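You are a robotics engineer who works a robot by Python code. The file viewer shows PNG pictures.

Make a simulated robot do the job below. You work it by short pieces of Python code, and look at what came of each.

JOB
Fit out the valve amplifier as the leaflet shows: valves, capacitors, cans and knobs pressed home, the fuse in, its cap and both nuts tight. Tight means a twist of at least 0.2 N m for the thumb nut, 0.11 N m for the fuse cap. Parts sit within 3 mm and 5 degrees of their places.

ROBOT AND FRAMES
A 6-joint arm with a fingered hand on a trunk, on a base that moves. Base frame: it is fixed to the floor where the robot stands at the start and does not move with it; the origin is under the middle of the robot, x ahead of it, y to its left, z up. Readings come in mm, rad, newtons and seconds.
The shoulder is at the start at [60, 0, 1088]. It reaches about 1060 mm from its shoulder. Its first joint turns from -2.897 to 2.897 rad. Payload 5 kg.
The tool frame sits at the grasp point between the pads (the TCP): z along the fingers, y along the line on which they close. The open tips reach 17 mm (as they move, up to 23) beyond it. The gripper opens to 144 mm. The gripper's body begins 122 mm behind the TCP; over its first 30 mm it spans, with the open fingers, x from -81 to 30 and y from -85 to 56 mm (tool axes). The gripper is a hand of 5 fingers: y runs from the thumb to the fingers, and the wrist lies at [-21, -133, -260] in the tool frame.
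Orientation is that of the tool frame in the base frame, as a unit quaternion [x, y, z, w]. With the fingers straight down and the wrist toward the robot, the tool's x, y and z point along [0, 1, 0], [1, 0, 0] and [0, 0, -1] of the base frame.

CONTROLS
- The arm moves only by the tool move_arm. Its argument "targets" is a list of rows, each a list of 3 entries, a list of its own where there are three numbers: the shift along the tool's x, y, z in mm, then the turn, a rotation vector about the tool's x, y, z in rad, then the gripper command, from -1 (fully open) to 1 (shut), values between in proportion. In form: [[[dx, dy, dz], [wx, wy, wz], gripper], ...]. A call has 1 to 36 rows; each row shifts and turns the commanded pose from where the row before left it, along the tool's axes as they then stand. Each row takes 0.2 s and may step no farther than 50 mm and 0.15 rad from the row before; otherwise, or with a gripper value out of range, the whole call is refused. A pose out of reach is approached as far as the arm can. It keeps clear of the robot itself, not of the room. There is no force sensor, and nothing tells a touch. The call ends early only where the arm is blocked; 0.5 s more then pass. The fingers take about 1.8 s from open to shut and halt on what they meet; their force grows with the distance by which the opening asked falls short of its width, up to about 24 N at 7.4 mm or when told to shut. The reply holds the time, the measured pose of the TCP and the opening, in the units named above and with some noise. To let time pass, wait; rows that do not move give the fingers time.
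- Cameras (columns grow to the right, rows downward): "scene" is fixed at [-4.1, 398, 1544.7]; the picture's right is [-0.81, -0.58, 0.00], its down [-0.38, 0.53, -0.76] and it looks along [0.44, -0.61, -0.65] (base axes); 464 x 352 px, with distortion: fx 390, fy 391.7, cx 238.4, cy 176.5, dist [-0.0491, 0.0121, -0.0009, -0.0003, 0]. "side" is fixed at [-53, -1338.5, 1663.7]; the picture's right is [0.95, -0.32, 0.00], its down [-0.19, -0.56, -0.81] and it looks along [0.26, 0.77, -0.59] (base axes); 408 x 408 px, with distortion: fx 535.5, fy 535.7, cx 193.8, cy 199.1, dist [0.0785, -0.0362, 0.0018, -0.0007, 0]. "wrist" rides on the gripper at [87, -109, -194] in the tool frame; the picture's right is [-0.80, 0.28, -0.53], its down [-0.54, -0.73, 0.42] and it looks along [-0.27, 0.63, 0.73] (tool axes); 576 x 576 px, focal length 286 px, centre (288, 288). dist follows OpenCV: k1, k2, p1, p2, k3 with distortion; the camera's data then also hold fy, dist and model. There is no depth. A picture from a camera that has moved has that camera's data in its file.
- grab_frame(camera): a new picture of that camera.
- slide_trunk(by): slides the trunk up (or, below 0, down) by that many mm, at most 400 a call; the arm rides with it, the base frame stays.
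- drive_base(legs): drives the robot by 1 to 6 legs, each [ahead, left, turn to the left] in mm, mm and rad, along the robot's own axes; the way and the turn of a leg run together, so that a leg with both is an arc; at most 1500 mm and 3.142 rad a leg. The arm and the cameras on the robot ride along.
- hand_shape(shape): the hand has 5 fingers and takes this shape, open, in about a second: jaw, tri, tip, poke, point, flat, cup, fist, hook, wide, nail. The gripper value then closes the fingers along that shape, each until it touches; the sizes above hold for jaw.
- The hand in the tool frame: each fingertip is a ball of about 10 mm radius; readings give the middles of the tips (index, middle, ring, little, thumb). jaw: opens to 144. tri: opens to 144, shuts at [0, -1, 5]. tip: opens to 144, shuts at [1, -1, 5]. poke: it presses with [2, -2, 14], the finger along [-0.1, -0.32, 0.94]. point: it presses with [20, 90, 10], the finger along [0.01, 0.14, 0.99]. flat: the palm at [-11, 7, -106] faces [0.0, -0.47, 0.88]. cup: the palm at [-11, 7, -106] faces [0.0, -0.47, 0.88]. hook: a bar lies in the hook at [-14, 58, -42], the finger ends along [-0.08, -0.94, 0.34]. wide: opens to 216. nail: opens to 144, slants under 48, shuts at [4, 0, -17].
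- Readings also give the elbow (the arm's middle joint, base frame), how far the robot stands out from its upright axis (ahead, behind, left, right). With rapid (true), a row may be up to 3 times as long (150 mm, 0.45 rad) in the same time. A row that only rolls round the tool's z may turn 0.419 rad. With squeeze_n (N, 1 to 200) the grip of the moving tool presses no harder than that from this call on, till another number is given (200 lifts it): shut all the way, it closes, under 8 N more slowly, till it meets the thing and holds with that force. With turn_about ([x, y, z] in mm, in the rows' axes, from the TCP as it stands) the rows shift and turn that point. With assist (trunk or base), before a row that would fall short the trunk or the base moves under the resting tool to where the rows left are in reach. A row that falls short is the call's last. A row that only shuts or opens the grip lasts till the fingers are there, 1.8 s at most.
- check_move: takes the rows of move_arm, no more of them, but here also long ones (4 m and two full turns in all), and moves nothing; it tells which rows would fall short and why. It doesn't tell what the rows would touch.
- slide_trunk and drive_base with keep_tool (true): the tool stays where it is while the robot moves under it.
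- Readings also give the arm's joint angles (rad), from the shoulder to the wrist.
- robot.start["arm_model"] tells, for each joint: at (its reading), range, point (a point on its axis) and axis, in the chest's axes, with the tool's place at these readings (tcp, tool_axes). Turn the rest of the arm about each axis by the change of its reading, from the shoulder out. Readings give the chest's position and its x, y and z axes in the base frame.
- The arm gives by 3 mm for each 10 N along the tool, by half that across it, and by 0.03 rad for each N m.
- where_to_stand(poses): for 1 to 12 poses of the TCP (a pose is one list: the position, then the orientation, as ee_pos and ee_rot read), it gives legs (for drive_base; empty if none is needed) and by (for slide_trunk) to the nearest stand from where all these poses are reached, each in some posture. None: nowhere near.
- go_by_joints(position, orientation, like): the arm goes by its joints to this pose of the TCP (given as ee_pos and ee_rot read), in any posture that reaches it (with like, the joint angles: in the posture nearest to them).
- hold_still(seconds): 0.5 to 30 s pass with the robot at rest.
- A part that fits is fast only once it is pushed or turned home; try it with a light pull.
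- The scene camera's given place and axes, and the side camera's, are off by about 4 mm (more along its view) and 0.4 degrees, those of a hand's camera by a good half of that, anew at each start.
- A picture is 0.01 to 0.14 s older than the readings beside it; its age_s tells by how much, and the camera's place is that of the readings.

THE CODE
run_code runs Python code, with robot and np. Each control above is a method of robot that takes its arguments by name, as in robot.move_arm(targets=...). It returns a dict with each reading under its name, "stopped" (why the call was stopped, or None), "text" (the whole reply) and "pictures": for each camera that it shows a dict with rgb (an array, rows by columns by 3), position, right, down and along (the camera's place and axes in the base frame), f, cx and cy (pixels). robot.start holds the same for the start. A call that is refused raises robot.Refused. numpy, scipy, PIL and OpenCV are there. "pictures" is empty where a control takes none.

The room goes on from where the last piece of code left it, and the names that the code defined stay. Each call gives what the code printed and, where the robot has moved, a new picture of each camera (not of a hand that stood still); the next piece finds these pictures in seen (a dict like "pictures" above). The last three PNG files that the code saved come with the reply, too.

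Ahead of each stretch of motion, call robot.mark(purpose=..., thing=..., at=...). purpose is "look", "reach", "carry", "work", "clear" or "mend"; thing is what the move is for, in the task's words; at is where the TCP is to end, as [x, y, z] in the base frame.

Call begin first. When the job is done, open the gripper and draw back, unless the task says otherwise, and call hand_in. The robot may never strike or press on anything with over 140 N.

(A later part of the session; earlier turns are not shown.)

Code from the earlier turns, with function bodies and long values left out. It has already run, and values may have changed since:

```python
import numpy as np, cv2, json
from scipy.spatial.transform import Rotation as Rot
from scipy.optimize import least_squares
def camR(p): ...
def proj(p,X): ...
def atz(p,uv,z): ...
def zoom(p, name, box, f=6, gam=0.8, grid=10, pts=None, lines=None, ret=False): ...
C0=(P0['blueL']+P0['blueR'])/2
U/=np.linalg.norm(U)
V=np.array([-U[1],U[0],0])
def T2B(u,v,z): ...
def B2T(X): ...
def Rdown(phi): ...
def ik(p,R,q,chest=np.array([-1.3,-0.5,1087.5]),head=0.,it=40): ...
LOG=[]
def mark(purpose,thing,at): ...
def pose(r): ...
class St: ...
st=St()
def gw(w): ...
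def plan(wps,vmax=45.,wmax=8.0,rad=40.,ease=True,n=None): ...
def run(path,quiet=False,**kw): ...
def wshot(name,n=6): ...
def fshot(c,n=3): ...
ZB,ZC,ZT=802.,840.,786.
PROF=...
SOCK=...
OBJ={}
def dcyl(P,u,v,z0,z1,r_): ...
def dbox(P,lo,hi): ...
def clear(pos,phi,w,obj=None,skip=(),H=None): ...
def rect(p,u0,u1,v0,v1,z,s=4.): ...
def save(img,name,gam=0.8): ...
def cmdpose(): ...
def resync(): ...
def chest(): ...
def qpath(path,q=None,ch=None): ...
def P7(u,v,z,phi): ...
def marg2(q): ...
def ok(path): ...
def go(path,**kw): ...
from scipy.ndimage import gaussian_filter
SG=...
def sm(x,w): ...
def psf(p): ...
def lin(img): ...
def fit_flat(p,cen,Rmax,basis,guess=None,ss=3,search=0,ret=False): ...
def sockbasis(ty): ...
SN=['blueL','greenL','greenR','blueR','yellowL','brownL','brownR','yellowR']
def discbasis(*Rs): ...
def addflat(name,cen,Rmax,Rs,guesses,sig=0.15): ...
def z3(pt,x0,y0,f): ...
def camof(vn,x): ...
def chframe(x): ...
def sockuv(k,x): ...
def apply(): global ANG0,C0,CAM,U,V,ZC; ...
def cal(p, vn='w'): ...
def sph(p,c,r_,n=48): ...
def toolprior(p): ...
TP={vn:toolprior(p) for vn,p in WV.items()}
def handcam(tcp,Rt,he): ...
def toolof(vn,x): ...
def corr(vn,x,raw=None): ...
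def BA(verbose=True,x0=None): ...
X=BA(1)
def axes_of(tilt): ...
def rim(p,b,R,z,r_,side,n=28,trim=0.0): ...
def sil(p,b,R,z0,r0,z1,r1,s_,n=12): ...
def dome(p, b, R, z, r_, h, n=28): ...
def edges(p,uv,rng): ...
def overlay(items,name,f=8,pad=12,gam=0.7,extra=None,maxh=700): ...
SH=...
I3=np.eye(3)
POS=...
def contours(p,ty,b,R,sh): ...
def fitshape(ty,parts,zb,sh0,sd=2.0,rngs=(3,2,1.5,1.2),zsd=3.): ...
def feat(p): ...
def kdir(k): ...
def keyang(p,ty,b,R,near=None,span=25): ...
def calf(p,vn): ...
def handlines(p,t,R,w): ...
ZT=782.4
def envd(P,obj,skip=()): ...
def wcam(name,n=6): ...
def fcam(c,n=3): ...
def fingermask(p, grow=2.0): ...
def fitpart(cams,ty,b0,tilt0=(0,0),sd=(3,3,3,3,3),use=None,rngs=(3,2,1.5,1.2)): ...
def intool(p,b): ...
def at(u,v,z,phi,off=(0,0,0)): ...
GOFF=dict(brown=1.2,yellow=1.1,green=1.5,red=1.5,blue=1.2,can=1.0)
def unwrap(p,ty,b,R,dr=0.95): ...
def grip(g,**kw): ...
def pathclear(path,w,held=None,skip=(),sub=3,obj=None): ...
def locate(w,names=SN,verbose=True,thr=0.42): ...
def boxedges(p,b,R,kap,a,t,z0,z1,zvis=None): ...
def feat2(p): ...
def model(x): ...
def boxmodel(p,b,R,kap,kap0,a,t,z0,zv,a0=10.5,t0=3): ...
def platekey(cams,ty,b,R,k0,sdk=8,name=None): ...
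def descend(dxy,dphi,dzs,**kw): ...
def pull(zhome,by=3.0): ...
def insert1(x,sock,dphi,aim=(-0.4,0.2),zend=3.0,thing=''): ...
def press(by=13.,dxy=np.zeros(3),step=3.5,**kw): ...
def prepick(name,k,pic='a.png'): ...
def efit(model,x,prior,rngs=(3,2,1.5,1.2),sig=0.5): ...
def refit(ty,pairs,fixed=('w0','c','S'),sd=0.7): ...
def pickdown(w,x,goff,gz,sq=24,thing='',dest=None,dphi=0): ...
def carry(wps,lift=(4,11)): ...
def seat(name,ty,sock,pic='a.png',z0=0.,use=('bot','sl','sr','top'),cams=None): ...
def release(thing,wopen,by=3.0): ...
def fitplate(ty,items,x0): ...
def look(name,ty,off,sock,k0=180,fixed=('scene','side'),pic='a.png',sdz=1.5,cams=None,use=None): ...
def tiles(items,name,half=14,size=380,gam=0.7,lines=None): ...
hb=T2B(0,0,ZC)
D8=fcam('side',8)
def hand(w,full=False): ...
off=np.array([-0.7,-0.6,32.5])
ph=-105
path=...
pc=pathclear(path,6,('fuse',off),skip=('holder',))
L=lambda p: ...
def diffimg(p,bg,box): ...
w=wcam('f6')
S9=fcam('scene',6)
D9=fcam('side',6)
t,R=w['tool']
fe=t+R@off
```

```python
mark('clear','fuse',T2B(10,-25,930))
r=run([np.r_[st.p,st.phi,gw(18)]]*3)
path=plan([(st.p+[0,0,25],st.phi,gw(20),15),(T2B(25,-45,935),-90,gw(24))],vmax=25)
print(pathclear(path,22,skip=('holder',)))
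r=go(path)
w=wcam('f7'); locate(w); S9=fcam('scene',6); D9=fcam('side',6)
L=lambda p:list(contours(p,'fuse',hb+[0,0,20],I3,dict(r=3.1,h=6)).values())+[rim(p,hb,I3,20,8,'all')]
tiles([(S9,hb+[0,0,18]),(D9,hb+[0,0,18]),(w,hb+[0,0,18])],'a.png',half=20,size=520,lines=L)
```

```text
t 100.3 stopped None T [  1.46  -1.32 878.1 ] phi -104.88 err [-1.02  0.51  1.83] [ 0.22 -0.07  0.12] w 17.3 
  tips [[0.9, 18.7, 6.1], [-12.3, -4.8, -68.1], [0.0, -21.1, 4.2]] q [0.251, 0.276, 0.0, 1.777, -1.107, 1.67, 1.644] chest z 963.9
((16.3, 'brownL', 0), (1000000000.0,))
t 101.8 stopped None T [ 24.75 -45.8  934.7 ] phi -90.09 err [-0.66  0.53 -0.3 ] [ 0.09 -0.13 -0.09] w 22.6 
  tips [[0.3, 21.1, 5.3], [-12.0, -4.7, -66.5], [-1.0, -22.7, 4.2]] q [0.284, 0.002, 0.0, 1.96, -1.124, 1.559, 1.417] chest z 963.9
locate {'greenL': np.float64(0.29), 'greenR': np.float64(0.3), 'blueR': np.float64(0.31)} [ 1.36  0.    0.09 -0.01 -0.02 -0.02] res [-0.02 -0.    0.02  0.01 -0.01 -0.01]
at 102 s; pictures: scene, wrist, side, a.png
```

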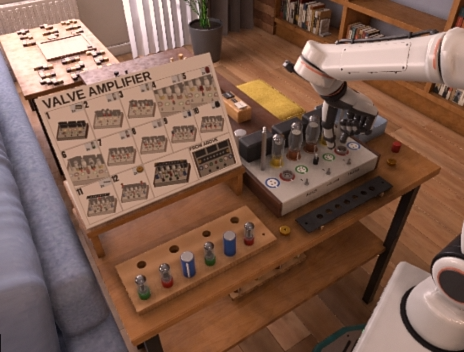

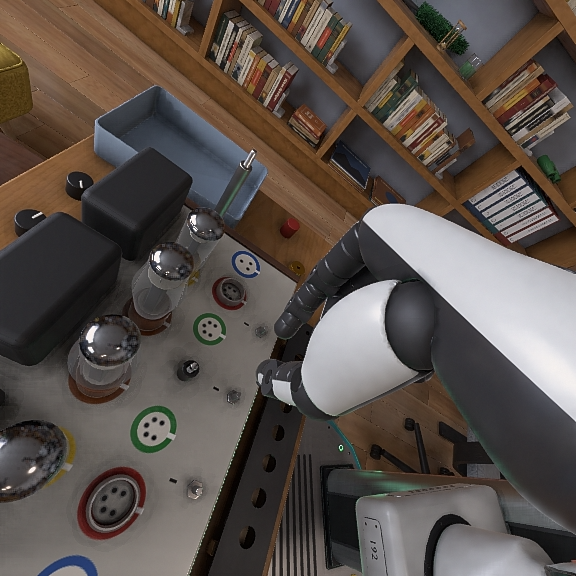

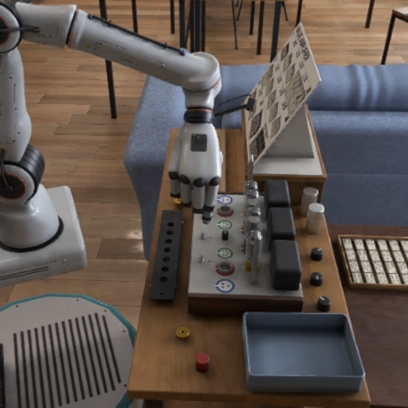

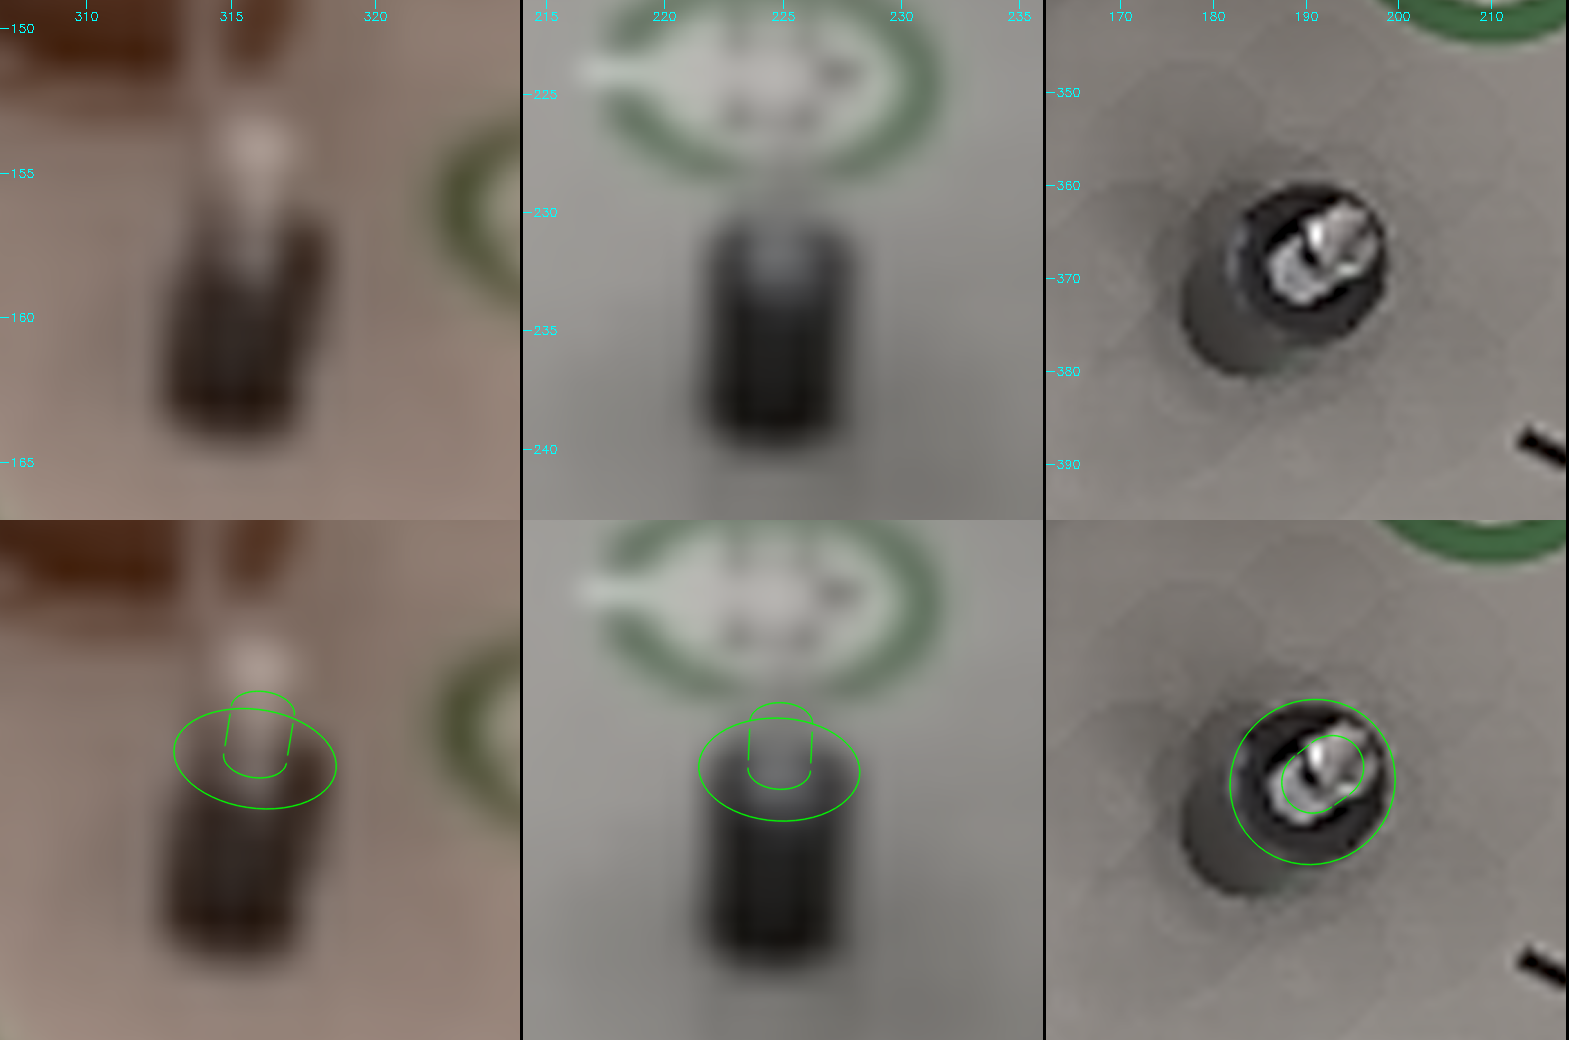

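```python
def leaf(p,u0,u1,s0,s1,sc=6):
    e=np.array([0,0.506,0.863]); uu,ss=np.meshgrid(np.arange(u0,u1,1/sc),np.arange(s1,s0,-1/sc))
    T=np.array([0,68,886.])+uu.reshape(-1,1)*[1,0,0]+ss.reshape(-1,1)*e
    Xb=np.array([C0[0],C0[1],0])+T[:,:1]*U+T[:,1:2]*V+T[:,2:]*[0,0,1]
    m=proj(p,Xb).astype(np.float32)
    return cv2.remap(p['rgb'].astype(np.float32),m[:,0].reshape(uu.shape),m[:,1].reshape(uu.shape),cv2.INTER_CUBIC)
save(np.vstack([leaf(CAM[v],-385,-210,165,262,8) for v in('c','d')]),'a.png',0.6)
SH['cap']=dict(r=12,h=29)
cb=T2B(321,-43,ZT)
vs=['S','D','a','b','o','q','f5','f6','f7']
x0=np.array([321,-43,ZT,12,29.])
def model(x): return [(CAM[v],P) for v in vs for P in contours(CAM[v],'cap',T2B(*x[:3]),I3,dict(r=x[3],h=x[4])).values()]
for v in('a','b'): CAM[v]=camof(v,X)
xc,s_,E=efit(model,x0,lambda x:(x-x0)/np.array([4,4,3,2,3]),(4,3,2,1.5,1.2)); print(xc,s_)
it=model(xc); overlay(it[:24],'b.png',maxh=260)
```

```text
[318.58 -43.08 779.84  12.6   27.51] [0.14 0.05 0.2  0.06 0.23]
at 102 s; pictures: a.png, b.png
```

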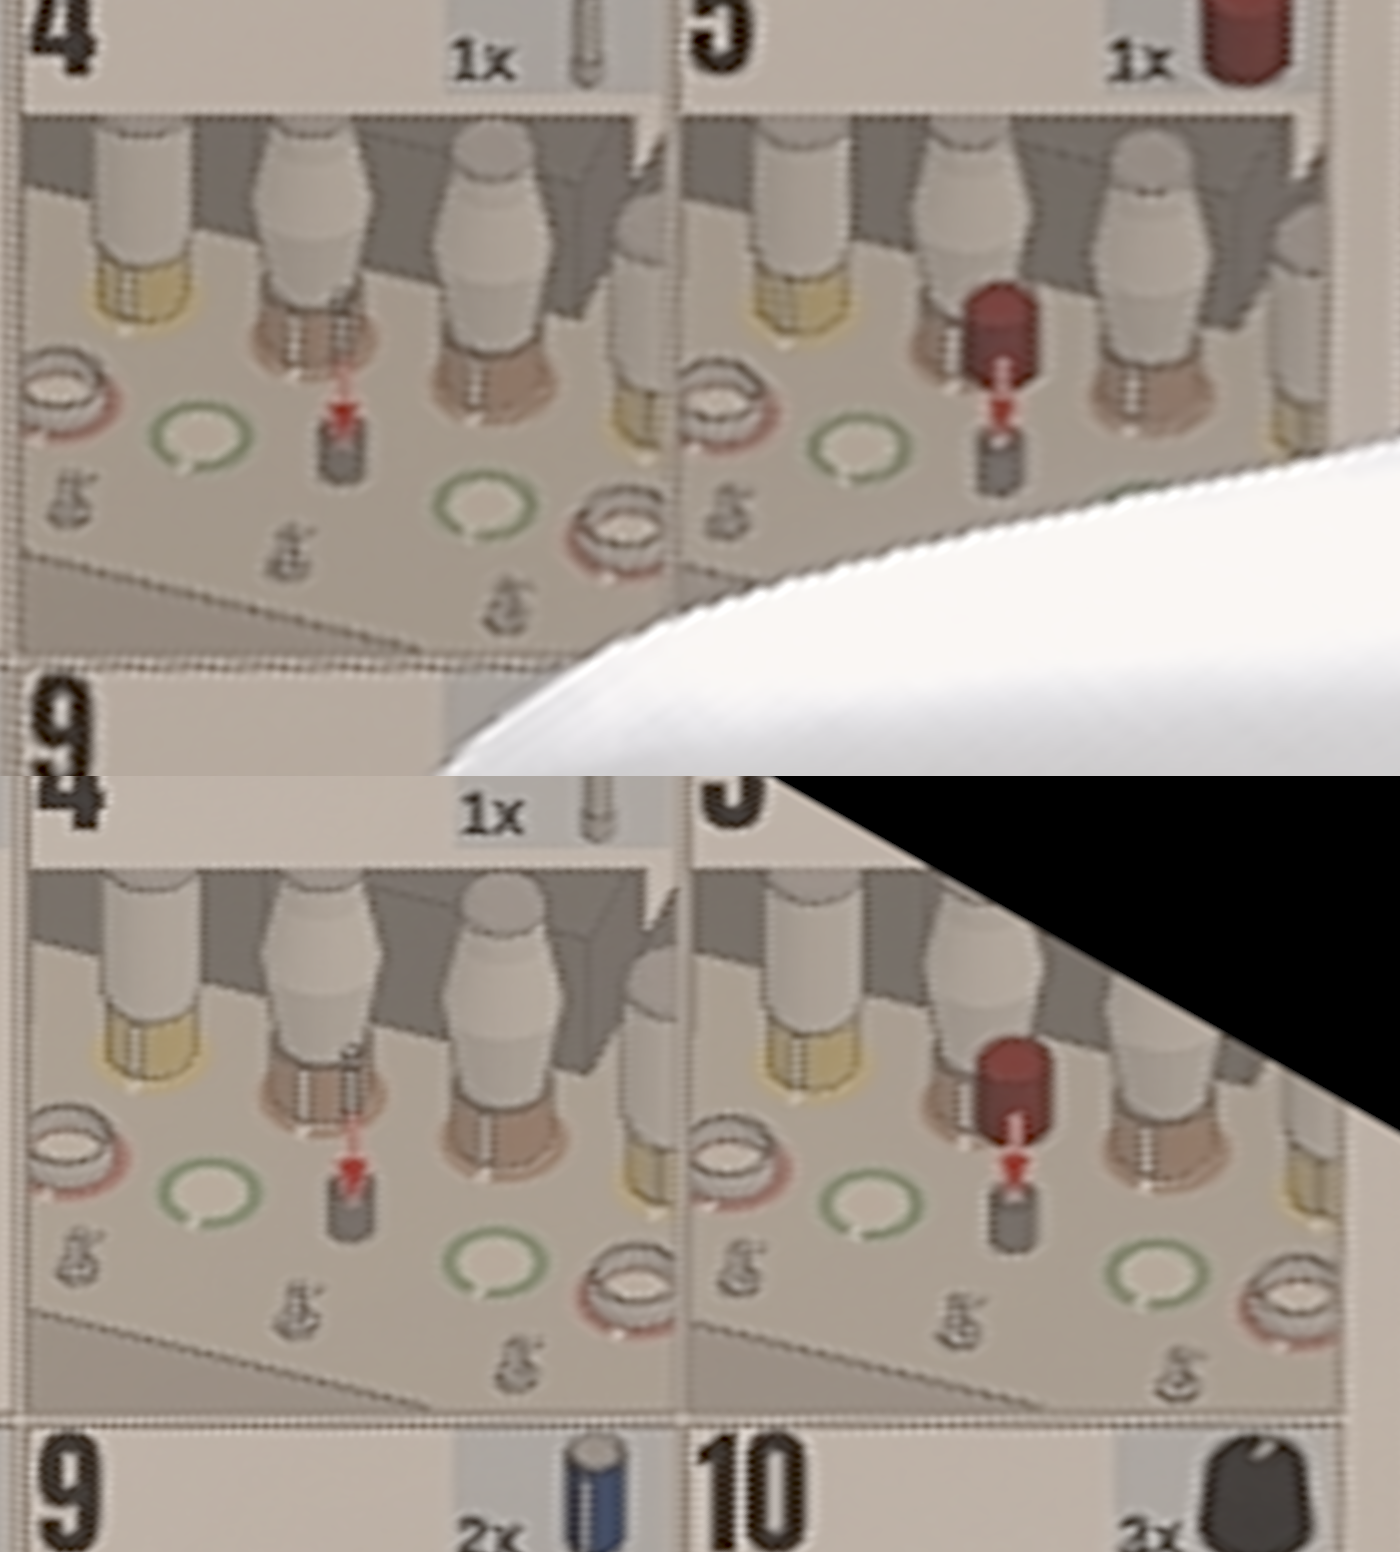

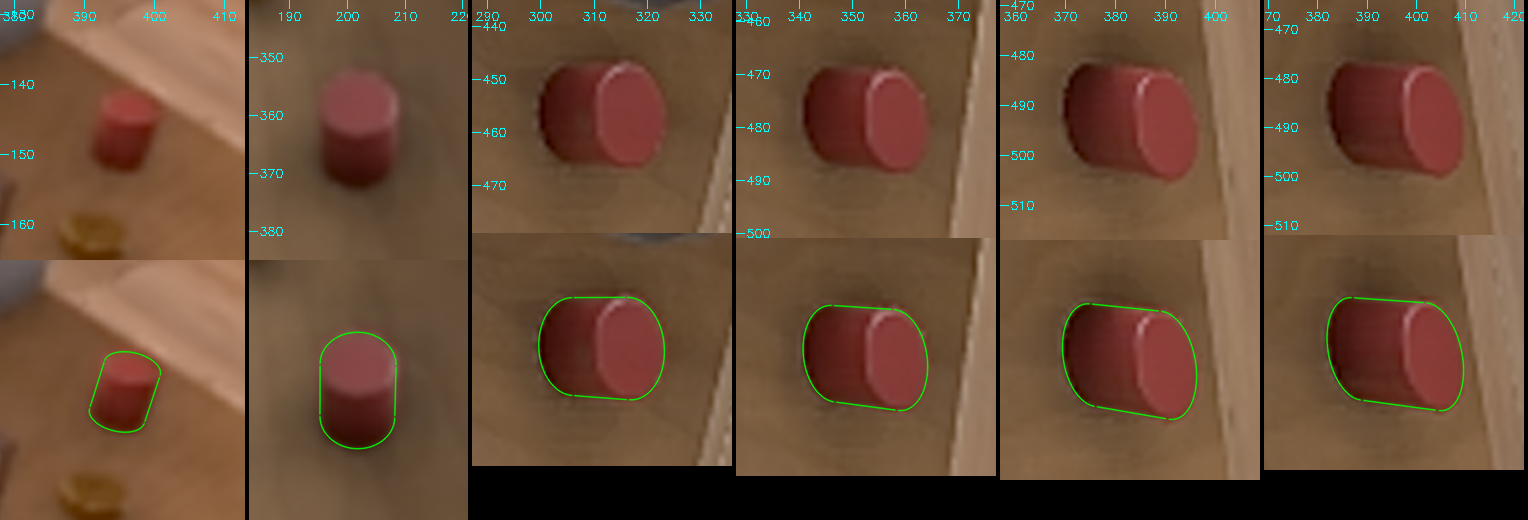

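```python
ZT=779.9; SH['cap']=dict(r=12.55,h=27.6); POS['cap']=(318.6,-43.1,ZT); PROF['cap']=[(0,28,12.5)]
for k in OBJ:
    if abs(OBJ[k][3]-782.4)<0.1: OBJ[k][3]=ZT
OBJ['cap']=['cap',*POS['cap']]
Rdown0=Rdown
def Rh(phi,ax=0.,ay=0.):
    return Rdown0(phi)@Rot.from_rotvec([np.radians(ax),0,0]).as_matrix()@Rot.from_rotvec([0,np.radians(ay),0]).as_matrix()
def Rrow(x): return Rh(x[3],*x[5:7])
st.lean=np.zeros(2)
def cur(): return np.r_[st.p,st.phi,st.g,st.lean]
def full(x): return np.asarray(x,float) if len(x)==7 else np.r_[x,st.lean]
def plan(wps,vmax=45.,wmax=8.0,rad=40.,ease=True,n=None,start=None):
    """wps: (pos,phi,grip[,corner radius[,lean]])"""
    Xs=[cur() if start is None else start]; rads=[]
    for w in wps:
        Xs.append(np.r_[w[0],w[1],w[2],w[4] if len(w)>4 else Xs[-1][5:7]]); rads.append(w[3] if len(w)>3 and w[3] is not None else rad)
    Xs=np.array(Xs,float)
    def ln(d): return max(np.linalg.norm(d[:3])/vmax,np.linalg.norm(d[[3,5,6]])/wmax,abs(d[4])/0.22,1e-6)
    pts=[Xs[0]]
    for i in range(1,len(Xs)-1):
        a,b,c=Xs[i-1],Xs[i],Xs[i+1]
        la=max(np.linalg.norm((b-a)[:3]),1e-3); lc=max(np.linalg.norm((c-b)[:3]),1e-3); rr=rads[i-1]
        A=b+(a-b)*min(0.5,rr/la); Cc=b+(c-b)*min(0.5,rr/lc)
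        for t in np.linspace(0,1,9): pts.append((1-t)**2*A+2*t*(1-t)*b+t*t*Cc)
    pts.append(Xs[-1]); pts=np.array(pts)
    s=np.r_[0,np.cumsum([ln(d) for d in np.diff(pts,axis=0)])]; L=s[-1]
    if n is None: n=int(np.ceil(L+(1.4 if (ease and L>1) else 0)))
    w=np.ones(n)
    if ease and n>=3:
        w[0]=0.5; w[-1]=0.35
        if n>=5: w[-2]=0.75
    cs=np.cumsum(w)/w.sum()*L
    return [np.array([np.interp(c,s,pts[:,k]) for k in range(7)]) for c in cs]
def torows(path):
    p,R=st.p.copy(),st.R.copy(); rows=[]
    for x in path:
        x=full(x); Rn=Rrow(x)
        rows.append([[float(v) for v in R.T@(x[:3]-p)],[float(v) for v in Rot.from_matrix(R.T@Rn).as_rotvec()],float(np.clip(x[4],-1,1))]); p,R=x[:3].copy(),Rn
    return rows,p,R
def run(path,quiet=False,**kw):
    path=[full(x) for x in path]
    for i in range(0,len(path),36):
        part=path[i:i+36]
        rows,p,R=torows(part)
        r=robot.move_arm(targets=rows,**kw); LOG.append(r); st.r=r
        st.p,st.R,st.phi,st.g,st.lean=p,R,part[-1][3],float(np.clip(part[-1][4],-1,1)),part[-1][5:7].copy()
        pm,Rm=pose(r)
        if not quiet or r['stopped']:
            print('t',r['time_s'],'stopped',r['stopped'],'T',B2T(pm),'phi %.1f'%st.phi,'err',pm-p,np.degrees(Rot.from_matrix(Rm@R.T).as_rotvec()),'w',r['grip_width'],'\n  tips',[r['fingertips'][k] for k in(0,1,4)],'q',r['joint angles'])
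        if r['stopped'] or 'out of reach' in r['text']:
            print(r['text']); break
    return r
def clear(pos,phi,w,obj=None,skip=(),H=None,lean=None):
    pts,rs=hand(w) if H is None else H
    P=B2T(pts@Rh(phi,*(st.lean if lean is None else lean)).T+pos); D=envd(P,OBJ if obj is None else obj,skip)
    k=min(D,key=lambda k:(D[k]-rs).min()); return round(float((D[k]-rs).min()),1),k
def pathclear(path,w,held=None,skip=(),sub=3,obj=None):
    """held=(type, offset of its base in the upright yaw frame)"""
    H=hand(w); best=(1e9,); besth=(1e9,)
    P=[cur()]+[full(x) for x in path]
    if held is not None:
        ty,off=held; hp=[]
        for a,b,r_ in PROF[ty]+([(-12,0,10)] if ty in GOFF and ty!='can' else []):
            for z in np.linspace(a,b,int((b-a)/6)+2):
                for th in np.arange(0,6.28,0.52): hp.append(np.array(off)+[r_*np.cos(th),r_*np.sin(th),-z])
        HH=(np.array(hp),np.zeros(len(hp)))
    for i in range(len(P)-1):
        for s_ in np.arange(1,sub+1)/sub:
            x=P[i]+(P[i+1]-P[i])*s_
            c=clear(x[:3],x[3],w,obj,skip,H,x[5:7])
            if c[0]<best[0]: best=(*c,i)
            if held is not None:
                c=clear(x[:3],x[3],w,obj,tuple(skip)+('chassis','board','table'),HH,(0,0))
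                if c[0]<besth[0]: besth=(*c,i)
    return best,besth
def qpath(path,q=None,ch=None):
    c,h=chest() if ch is None else ch
    q=np.array(st.r['joint angles']) if q is None else q; out=[]
    for x in path:
        x=full(x); q,e=ik(x[:3],Rrow(x),q,c,h); out.append(q)
    return np.array(out)
SHAPE='tri'
PROF['brown']=[(0,26,16),(26,36,16.5),(36,48,18.5),(48,72,20.3),(72,80,19),(80,88,17),(88,110,14.8),(110,114,11),(114,116.5,6)]
H=hand(32); pp=np.arange(-180,1,10)
print('        ',' '.join('%3d'%p for p in pp))
for ax in(0,-10,10):
  for ay in(0,10,20,30):
    print('%3d %3d '%(ax,ay),' '.join('%3d'%clear(T2B(0,0,ZC+31),p,32,None,('holder',),H,(ax,ay))[0] for p in pp))
print(B2T(Rh(-90,0,20)@[0,0,-100]+T2B(0,0,0)),B2T(Rh(-90,10,0)@[0,0,-100]+T2B(0,0,0)))
```

```text
-180 -170 -160 -150 -140 -130 -120 -110 -100 -90 -80 -70 -60 -50 -40 -30 -20 -10   0
  0   0    0 -10 -18 -21 -16  -7   1  11  16  16  10   2  -7 -14 -15 -16 -21 -21 -10
  0  10  -14 -21 -22 -15  -5   3  10  13  13  13  13   6   0  -8 -13 -14 -21 -21 -18
  0  20  -25 -25 -15  -6   0   5  11  11  11  11  11   8   2  -3 -10 -13 -17 -21 -20
  0  30  -27 -17 -10  -4   1   7  10  10  10  10  10  10   4   0  -5 -12 -14 -21 -22
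-10   0   -1 -12 -23 -29 -20  -9   1  11  11  11  10   3  -3  -7  -8 -12 -17 -17 -10
-10  10  -14 -25 -29 -19  -9   1   9  11  11  11  11   6   1  -3  -6  -8 -17 -19 -15
-10  20  -26 -27 -19 -10  -2   5  12  12  12  12  12   8   3   0  -4  -6 -15 -22 -19
-10  30  -23 -22 -23 -10   1   8  12  12  12  12  12  11   5   1  -1  -5 -14 -21 -21
 10   0    1  -4  -6  -8  -6  -1   5  11  11  11  11   2  -7 -17 -21 -17 -22 -18 -16
 10  10   -7 -10  -9  -4   0   5   9   9   9   9   9   6  -1 -10 -19 -20 -20 -21 -15
 10  20  -15 -12  -7  -1   2   7   7   7   7   7   7   7   2  -5 -13 -21 -19 -21 -19
 10  30  -18  -9  -8  -1   3   6   6   6   6   6   6   6   4  -1  -9 -17 -21 -18 -21
[ -0.   -34.2   93.97] [17.36 -0.   98.48]
at 102 s; pictures: none, as the robot has not moved
```

```python
def setshape(s_):
    global SHAPE
    r=robot.hand_shape(shape=s_); LOG.append(r); st.r=r; st.g=-1.; SHAPE=s_; return r
SHAPE='tip'
u,v,z=POS['cap']; ph=-67
mark('reach','fuse cap',T2B(u,v,z+27))
path=plan([(T2B(200,-50,925),-80,gw(40),60),(T2B(u,v,865),ph,gw(60))])
pc=pathclear(path,60); print(pc); assert pc[0][0]>8
r=go(path); setshape('tri')
path=plan([(T2B(u,v,850),ph,gw(50),8),(at(u,v,830,ph,(0.4,-0.6,0)),ph,gw(38))],vmax=15)
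r=go(path)
w=wcam('c1'); fingermask(w)
x,s_,it=fitpart([w],'cap',T2B(u,v,z),sd=(3,3,0.3,0.1,0.1)); print(B2T(x[:3]),s_[:2],'in tool',intool(w,x[:3])); overlay(it,'a.png',pad=30)
```

```text
((48.4, 'cap', 8), (1000000000.0,))
t 104.8 stopped None T [319.13 -43.87 863.8 ] phi -67.0 err [-0.91 -0.21 -1.2 ] [-0.    0.11 -0.05] w 57.9 
  tips [[0.0, 39.0, 5.9], [-13.3, -4.5, -67.3], [0.5, -41.2, 3.6]] q [0.988, 0.178, 0.0, 1.937, -0.817, 0.637, 0.869]
t 108.5 stopped None T [320.32 -43.62 831.  ] phi -67.0 err [-0.73 -0.8   1.  ] [-0.    0.11 -0.05] w 41.4 
  tips [[12.9, 30.0, 6.9], [-12.5, 30.4, 5.0], [-0.7, -33.1, 5.0]] q [0.99, 0.227, 0.0, 1.969, -0.885, 0.565, 0.988]
[319.13 -43.51 780.02] [0.14 0.2 ] in tool [-0.39 -0.86 51.12]
at 108 s; pictures: scene, wrist, side, a.png
```

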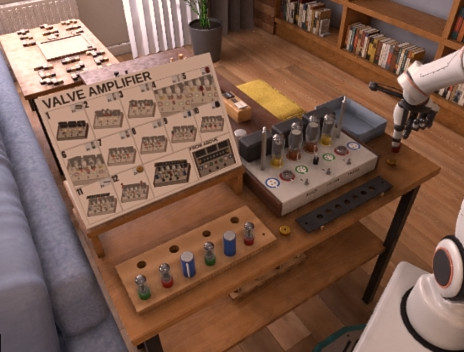

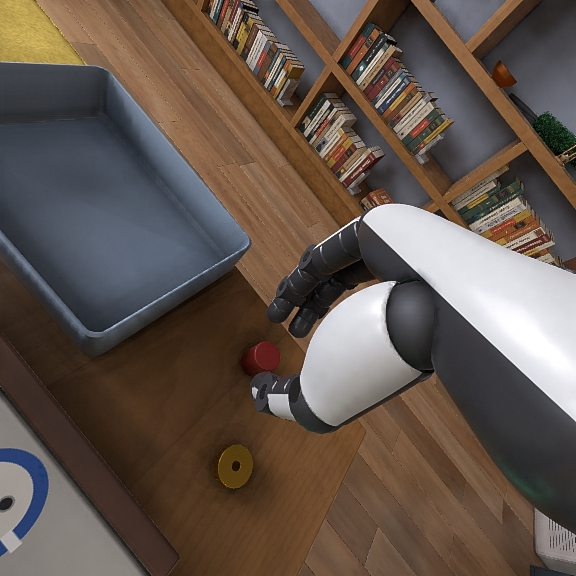

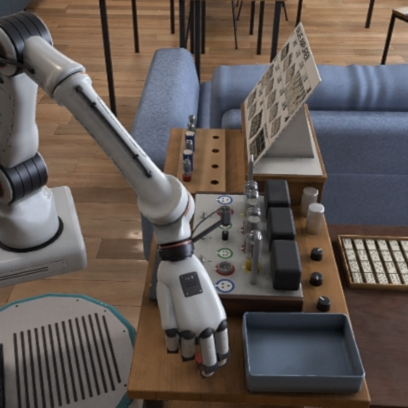

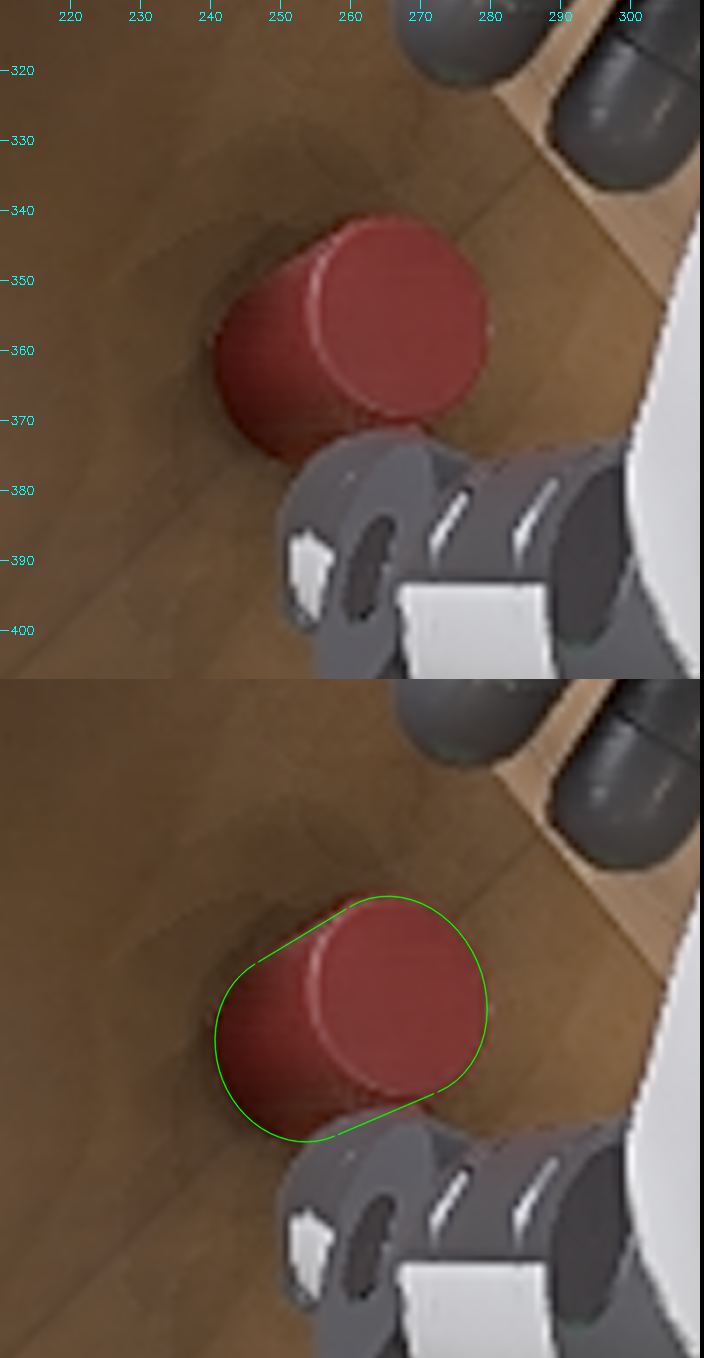

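```python
def carry(wps,lift=(4,11),**kw):
    c=cur(); c[4]=1; path=[c+np.r_[0,0,d,0,0,0,0] for d in lift]
    return path+plan(wps,start=path[-1],**kw)
r=pickdown(w,x,(0.3,-0.6),25.5,sq=12,thing='fuse cap',dest=T2B(0,0,ZC+32))
assert 12<r['grip_width']<27
OBJ.pop('cap'); PROF['holder']=[(0,20,8),(20,32,3.3)]
off=np.array([0.3,-0.7,25.5]); ph=-70; p0=st.p.copy()
path=carry([(p0+[0,0,105],st.phi,1,60),(at(60,-40,890,-80,off),-80,1,40),(at(0,0,ZC+50,ph,off),ph,1,12),(at(0,0,ZC+37,ph,off),ph,1)],lift=(8,))
pc=pathclear(path,22,('cap',off)); print(pc,len(path)); assert pc[0][0]>4 and pc[1][0]>3
r=go(path)
x,cams=look('c2','cap',off,'holder')
```

```text
t 110.8 stopped None T [318.72 -43.92 805.7 ] phi -67.0 err [0.27 0.56 0.18] [-0.    0.11 -0.05] w 16.3 
  tips [[13.2, 16.1, 5.6], [-11.7, 15.8, 5.8], [-0.8, -22.0, 3.8]] q [0.99, 0.262, 0.0, 1.991, -0.953, 0.517, 1.093]
((5.3, 'brownR', 11), (10.5, 'holder', 11)) 12
t 114.3 stopped None T [  0.94   0.3  901.  ] phi -70.0 err [ 0.26 -0.29  0.23] [-0.   -0.23 -0.14] w 15.4 
  tips [[12.2, 15.1, 5.6], [-11.7, 15.8, 5.8], [-0.8, -22.0, 3.8]] q [0.264, 0.038, 0.0, 2.011, -1.08, 1.232, 1.354]
locate {'greenL': np.float64(0.28)} [ 0.83 -0.27 -0.08 -0.01 -0.01 -0.01] res [-0. -0.]
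base rel. socket [-0.05  0.39 37.69] tilt [1.41 0.41] sd [0.25 0.43 0.7  1.17 0.8 ] in tool [-0.67 -0.66 25.17]
at 114 s; pictures: scene, wrist, side, a.png
```

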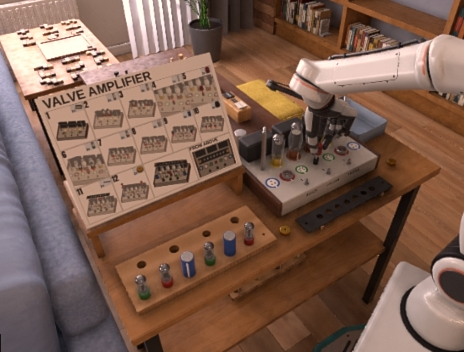

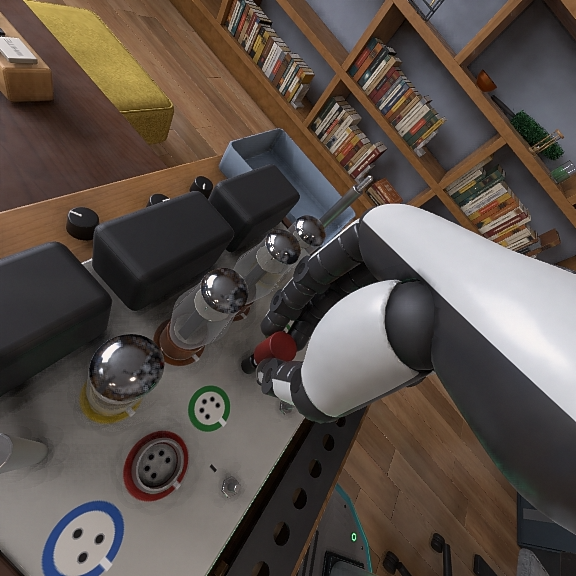

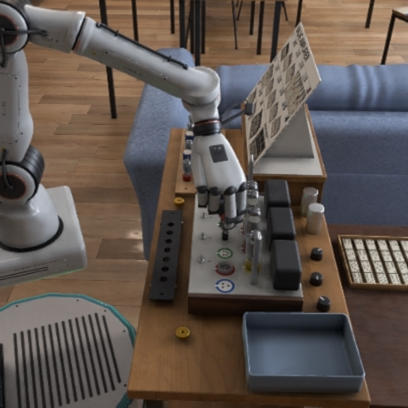

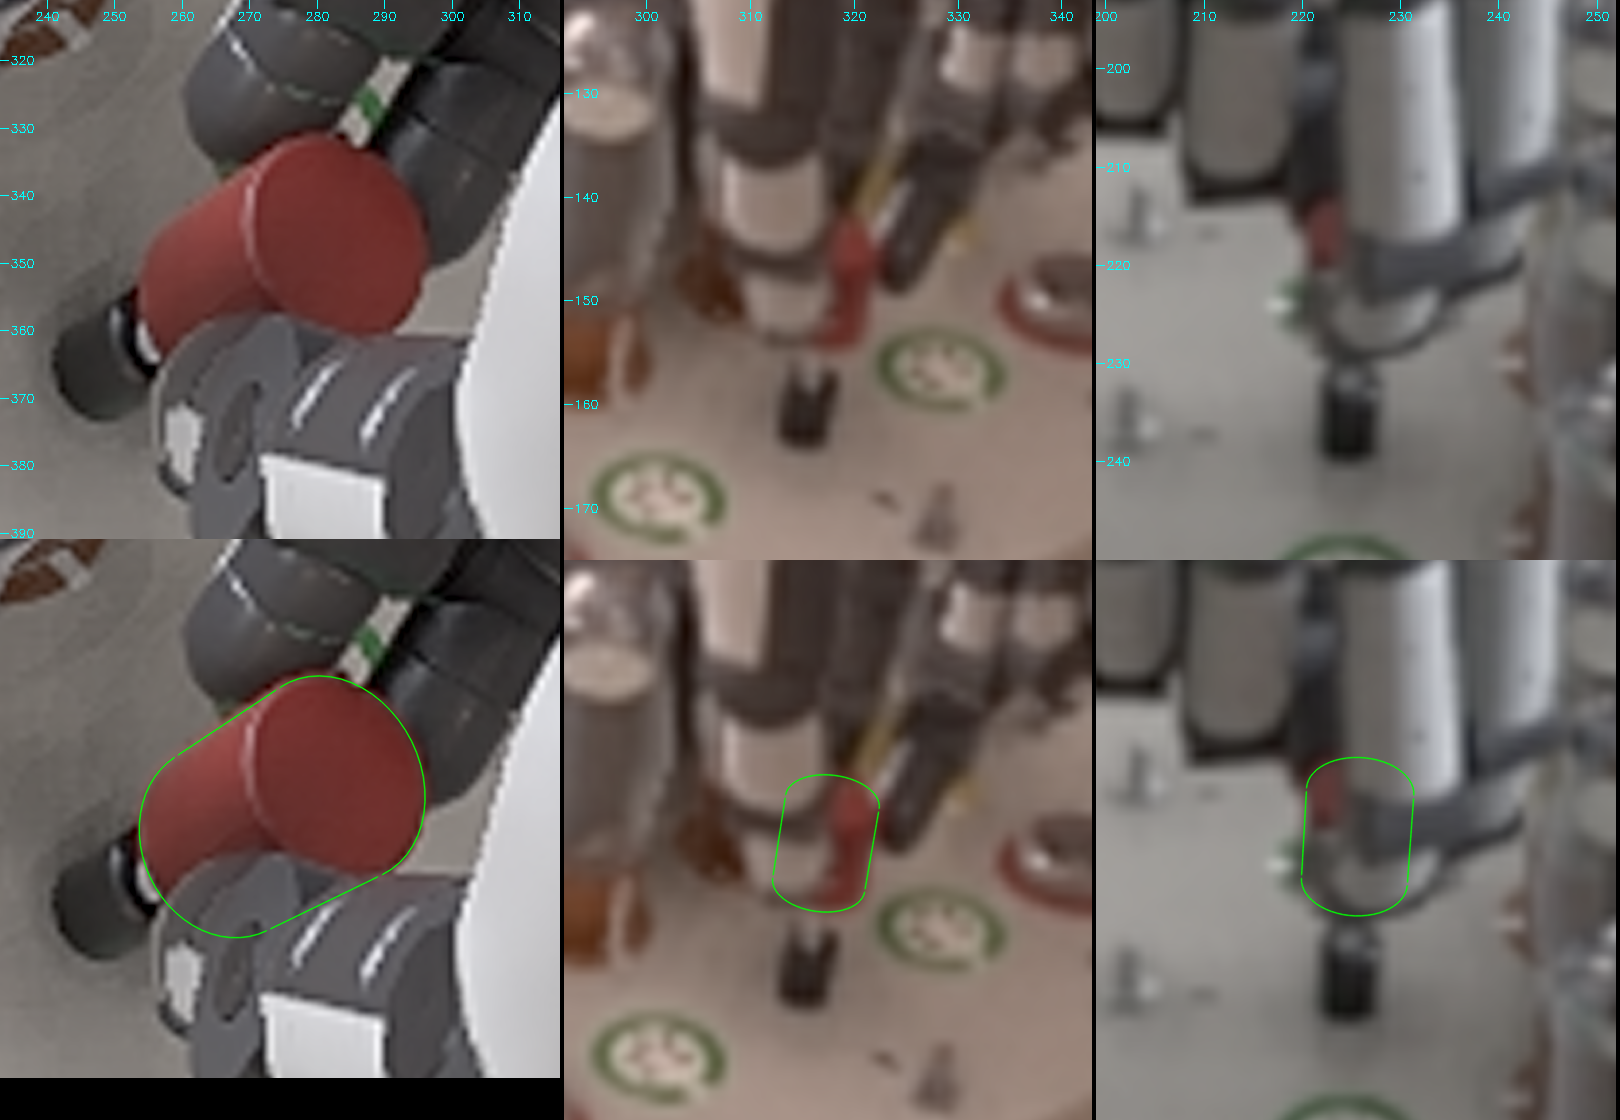

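```python
def fit_flat(p,cen,Rmax,basis,guess=None,ss=3,search=0,ret=False):
    cen=np.array(cen,float)
    if guess is not None: cen=atz(p,guess,cen[2])
    for rep in range(2):
        ring=proj(p,cen+np.array([[np.cos(a),np.sin(a),0] for a in np.linspace(0,6.28,24)])*(Rmax+search))
        x0,y0=np.floor(ring.min(0)).astype(int)-3; x1,y1=np.ceil(ring.max(0)).astype(int)+4
        H,Wd=p['rgb'].shape[:2]; A0=(x1-x0)*(y1-y0)
        x0=max(x0,0); y0=max(y0,0); x1=min(x1,Wd); y1=min(y1,H)
        if x1<=x0 or y1<=y0 or (x1-x0)*(y1-y0)<0.65*A0: return None
        xs=x0-0.5+(np.arange((x1-x0)*ss)+0.5)/ss; ys=y0-0.5+(np.arange((y1-y0)*ss)+0.5)/ss
        XX,YY=np.meshgrid(xs,ys); Pw=atz(p,np.c_[XX.ravel(),YY.ravel()],cen[2])-cen
        uu=(Pw@U).reshape(XX.shape); vv=(Pw@V).reshape(XX.shape)
        img=p['rgb'][y0:y1,x0:x1].astype(float)
        def ds(a): return gaussian_filter(a,psf(p)*ss).reshape(y1-y0,ss,x1-x0,ss).mean((1,3))
        u1,v1=ds(uu),ds(vv); wpx=np.abs(np.diff(uu,axis=1)).mean()+np.abs(np.diff(uu,axis=0)).mean()
        m=np.hypot(u1,v1)<Rmax
        def res(d):
            B=[ds(b)[m] for b in basis(uu-d[0],vv-d[1],wpx)]
            A=np.stack([np.ones(m.sum()),u1[m],v1[m]]+B,1); y=img[m]
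            return (A@np.linalg.lstsq(A,y,rcond=None)[0]-y).ravel(),y.std(0).mean()
        o=least_squares(lambda d:res(d-10)[0],[10.,10.],diff_step=0.01,loss='soft_l1',f_scale=6)
        d=o.x-10; cen=cen+d[0]*U+d[1]*V; e,s_=res(d)
    return proj(p,cen)[0],e.std()/s_
def tickbasis(u,v,w): return [sm(1.0-abs(u),w)*sm(3.0-abs(v),w)]
tk={}
for vn in('g','j','q','u','z'):
    for k,uv in dict(tL=(-80,-34),tM=(0,-34),tR=(80,-34)).items():
        o=fit_flat(CAM[vn],T2B(*uv,ZC),5.5,tickbasis)
        if o is not None: tk.setdefault(k,[]).append(np.r_[B2T(atz(CAM[vn],o[0],ZC))[:2],o[1]])
for k in tk: print(k,np.median(tk[k],0),np.std(tk[k],0))
TICK={k:np.median(tk[k],0)[:2] for k in tk}
def locate(w,names=SN,verbose=True,thr=0.42):
    obs={}; PT={}
    for k in list(names)+list(TICK):
        uv0=SOCK[k] if k in SOCK else TICK[k]; c=T2B(*uv0,ZC); uv=proj(w,c)[0]
        if ((c-w['position'])@camR(w)[2])<50 or not(8<uv[0]<568 and 8<uv[1]<568): continue
        if any(np.hypot(o[1]-uv0[0],o[2]-uv0[1])<10 for o in OBJ.values()): continue
        o=fit_flat(w,c,SG[k[:-1]][0]+3,sockbasis(k[:-1])) if k in SOCK else fit_flat(w,c,5.5,tickbasis)
        if o is not None and o[1]<(thr if k in SOCK else 0.5) and np.linalg.norm(o[0]-uv)<3.5: obs[k]=o; PT[k]=c
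    t0,R0=TP[w['name']]
    def cam(e):
        t=t0+e[:3]; R=Rot.from_rotvec(np.radians(e[3:])).as_matrix()@R0; pos,Rc=handcam(t,R,X['he'])
        return dict(position=pos,right=Rc[0],down=Rc[1],along=Rc[2],tool=(t,R))
    def res(e):
        q=dict(w); q.update(cam(e))
        return np.r_[np.concatenate([(proj(q,PT[k])[0]-o[0])/(0.08 if k in SOCK else 0.15) for k,o in obs.items()]) if obs else [],e/np.array([.9,.9,.7,.1,.1,.1])]
    o=least_squares(res,np.zeros(6),loss='soft_l1',f_scale=2); w.update(cam(o.x))
    if verbose: print('locate',list(obs),o.x,'maxres %.1f'%np.abs(np.r_[0,o.fun[:-6]]).max())
    return obs
def dev(w):
    t,R=w['tool']; d=t-st.p; print('dev u,v,z',np.array([d@U,d@V,d[2]]),'rot',np.degrees(Rot.from_matrix(R@st.R.T).as_rotvec()))
locate(cams[0]); dev(cams[0])
x,cams=look(None,'cap',off,'holder',cams=cams[:2])
h=x[2]-ZC; st.zhome=st.p[2]-h
mark('work','fuse cap',np.r_[st.p[:2],st.zhome+7])
r=descend(hb-x[:3],0,[h-hh for hh in(33,27,22,18,15,12,10)])
x,cams=look('c3','cap',np.array([-0.6,-0.7,25.2]),'holder',fixed=('scene',)); dev(cams[0])
```

```text
tL [-79.95 -34.38   0.25] [0.03 0.04 0.03]
tM [  0.02 -34.41   0.24] [0.03 0.02 0.02]
tR [ 79.98 -34.43   0.26] [0.04 0.04 0.05]
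locate ['blueL', 'greenL', 'tL'] [ 0.66 -0.41 -0.72 -0.02 -0.   -0.01] maxres 0.2
dev u,v,z [-0.2   1.1  -0.28] rot [-0.03 -0.19 -0.16]
base rel. socket [-0.06  0.34 37.44] tilt [1.4  0.52] sd [0.25 0.43 0.7  1.17 0.79] in tool [-0.55 -0.85 24.77]
t 116.0 stopped None T [  1.62  -0.07 878.8 ] phi -70.0 err [-0.   -0.85  5.47] [-0.23 -0.34 -0.14] w 16.1 
  tips [[11.5, 15.4, 6.4], [-12.5, 14.7, 5.3], [-0.8, -22.0, 3.8]] q [0.262, 0.065, 0.0, 2.044, -1.091, 1.18, 1.424]
locate ['blueL', 'greenL', 'tL', 'tM', 'tR'] [ 0.4   0.29  0.26 -0.23  0.16 -0.07] maxres 16.5
base rel. socket [ 0.06  0.2  15.81] tilt [ 0.67 -0.52] sd [0.27 0.46 0.77 1.15 0.83] in tool [-0.64 -0.61 24.61]
dev u,v,z [-0.55  1.24  5.37] rot [-0.42 -0.22 -0.21]
at 116 s; pictures: scene, wrist, side, a.png
```

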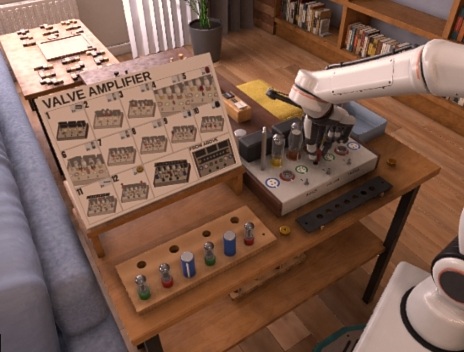

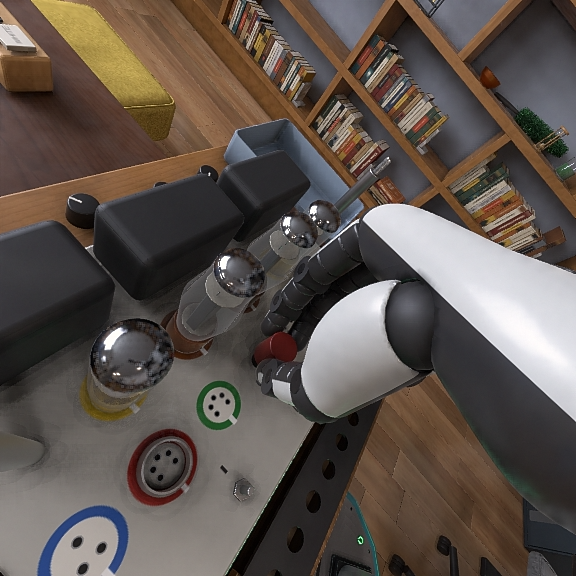

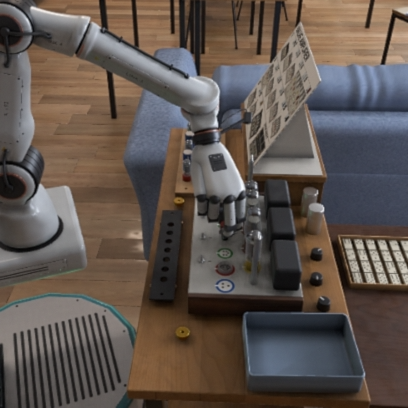

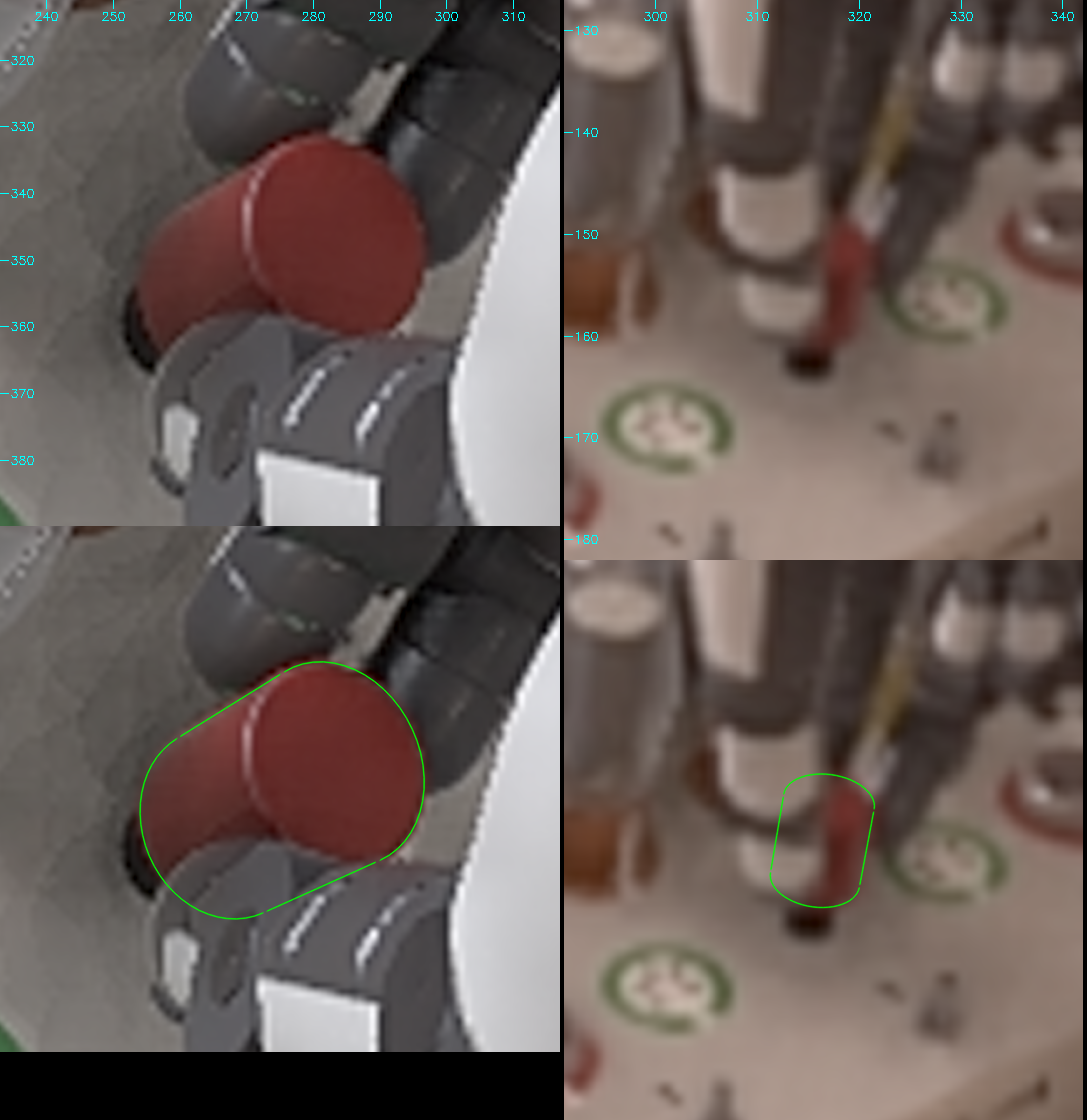

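```python
def locate(w,names=SN,verbose=True,thr=0.42):
    obs={}; PT={}; fingermask(w); gray=w['rgb'].mean(2)
    t0,R0=TP[w['name']]
    def cam(e):
        t=t0+e[:3]; R=Rot.from_rotvec(np.radians(e[3:])).as_matrix()@R0; pos,Rc=handcam(t,R,X['he'])
        return dict(position=pos,right=Rc[0],down=Rc[1],along=Rc[2],tool=(t,R))
    w.update(cam(np.zeros(6)))
    for k in list(names)+list(TICK):
        uv0=SOCK[k] if k in SOCK else TICK[k]; c=T2B(*uv0,ZC); uv=proj(w,c)[0]
        if ((c-w['position'])@camR(w)[2])<50 or not(8<uv[0]<568 and 8<uv[1]<568): continue
        if any(np.hypot(o[1]-uv0[0],o[2]-uv0[1])<10 for o in OBJ.values()) or w['mask'][int(uv[1]),int(uv[0])]: continue
        o=fit_flat(w,c,SG[k[:-1]][0]+3,sockbasis(k[:-1])) if k in SOCK else fit_flat(w,c,5.5,tickbasis)
        if o is None: continue
        if k in TICK:
            a,b=np.round(o[0]).astype(int)
            if not(6<a<570 and 6<b<570) or gray[b,a]>0.6*np.median(gray[b-5:b+6,a-5:a+6]): continue
        if o[1]<(thr if k in SOCK else 0.4) and np.linalg.norm(o[0]-uv)<3.5: obs[k]=o; PT[k]=c
    while True:
        def res(e):
            q=dict(w); q.update(cam(e))
            return np.r_[np.concatenate([(proj(q,PT[k])[0]-o[0])/(0.08 if k in SOCK else 0.12) for k,o in obs.items()]) if obs else [],e/np.array([.9,.9,.7,.1,.1,.1])]
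        o=least_squares(res,np.zeros(6)); e=np.linalg.norm(o.fun[:-6].reshape(-1,2),axis=1)
        if len(e) and e.max()>4: obs.pop(list(obs)[int(np.argmax(e))])
        else: break
    w.update(cam(o.x))
    if verbose: print('locate',list(obs),o.x,'maxres %.1f'%np.abs(np.r_[0,o.fun[:-6]]).max())
    return obs
locate(cams[0]); dev(cams[0])
coff=np.array([-0.6,-0.7,0]); axis=st.p+st.R@coff; print(B2T(axis))
def turnrows(ph1,z1,g,step=15.):
    n=int(np.ceil(abs(ph1-st.phi)/step)); ps=[]
    for f_ in np.arange(1,n+1)/n:
        ph=st.phi+(ph1-st.phi)*f_; p=axis-Rdown(ph)@coff; p[2]=st.p[2]+(z1-st.p[2])*f_; ps.append(np.r_[p,ph,g])
    return ps
zc=st.p[2]+3.0
r=go([np.r_[st.p[:2],zc,st.phi,1]]+[np.r_[q[:2],zc,q[3:]] for q in turnrows(-114,zc,1,8)])
x,cams=look('c4','cap',np.array([-0.6,-0.7,24.7]),'holder',fixed=('scene','side')); dev(cams[0])
```

```text
locate ['blueL', 'greenL', 'tL'] [ 0.42  0.09 -0.53 -0.01  0.01 -0.01] maxres 0.2
dev u,v,z [-0.37  1.32  4.58] rot [-0.2  -0.37 -0.15]
[  0.37  -1.18 873.33]
t 117.8 stopped None T [  0.24  -0.93 878.3 ] phi -114.0 err [0.36 0.95 1.97] [-0.42  0.18 -0.16] w 16.1 
  tips [[12.2, 13.2, 6.1], [-12.5, 14.7, 5.3], [-0.8, -22.0, 3.8]] q [0.258, 0.326, 0.0, 1.705, -1.114, 1.796, 1.696]
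locate ['greenL', 'tL'] [ 0.79 -0.7  -0.31 -0.01 -0.   -0.01] maxres 0.1
base rel. socket [ 0.53 -0.49 15.79] tilt [0.7  0.36] sd [0.49 0.35 0.54 0.88 1.28] in tool [-1.09 -0.23 23.88]
dev u,v,z [-0.23  1.29  1.62] rot [-0.39  0.04 -0.08]
at 118 s; pictures: scene, wrist, side, a.png
```

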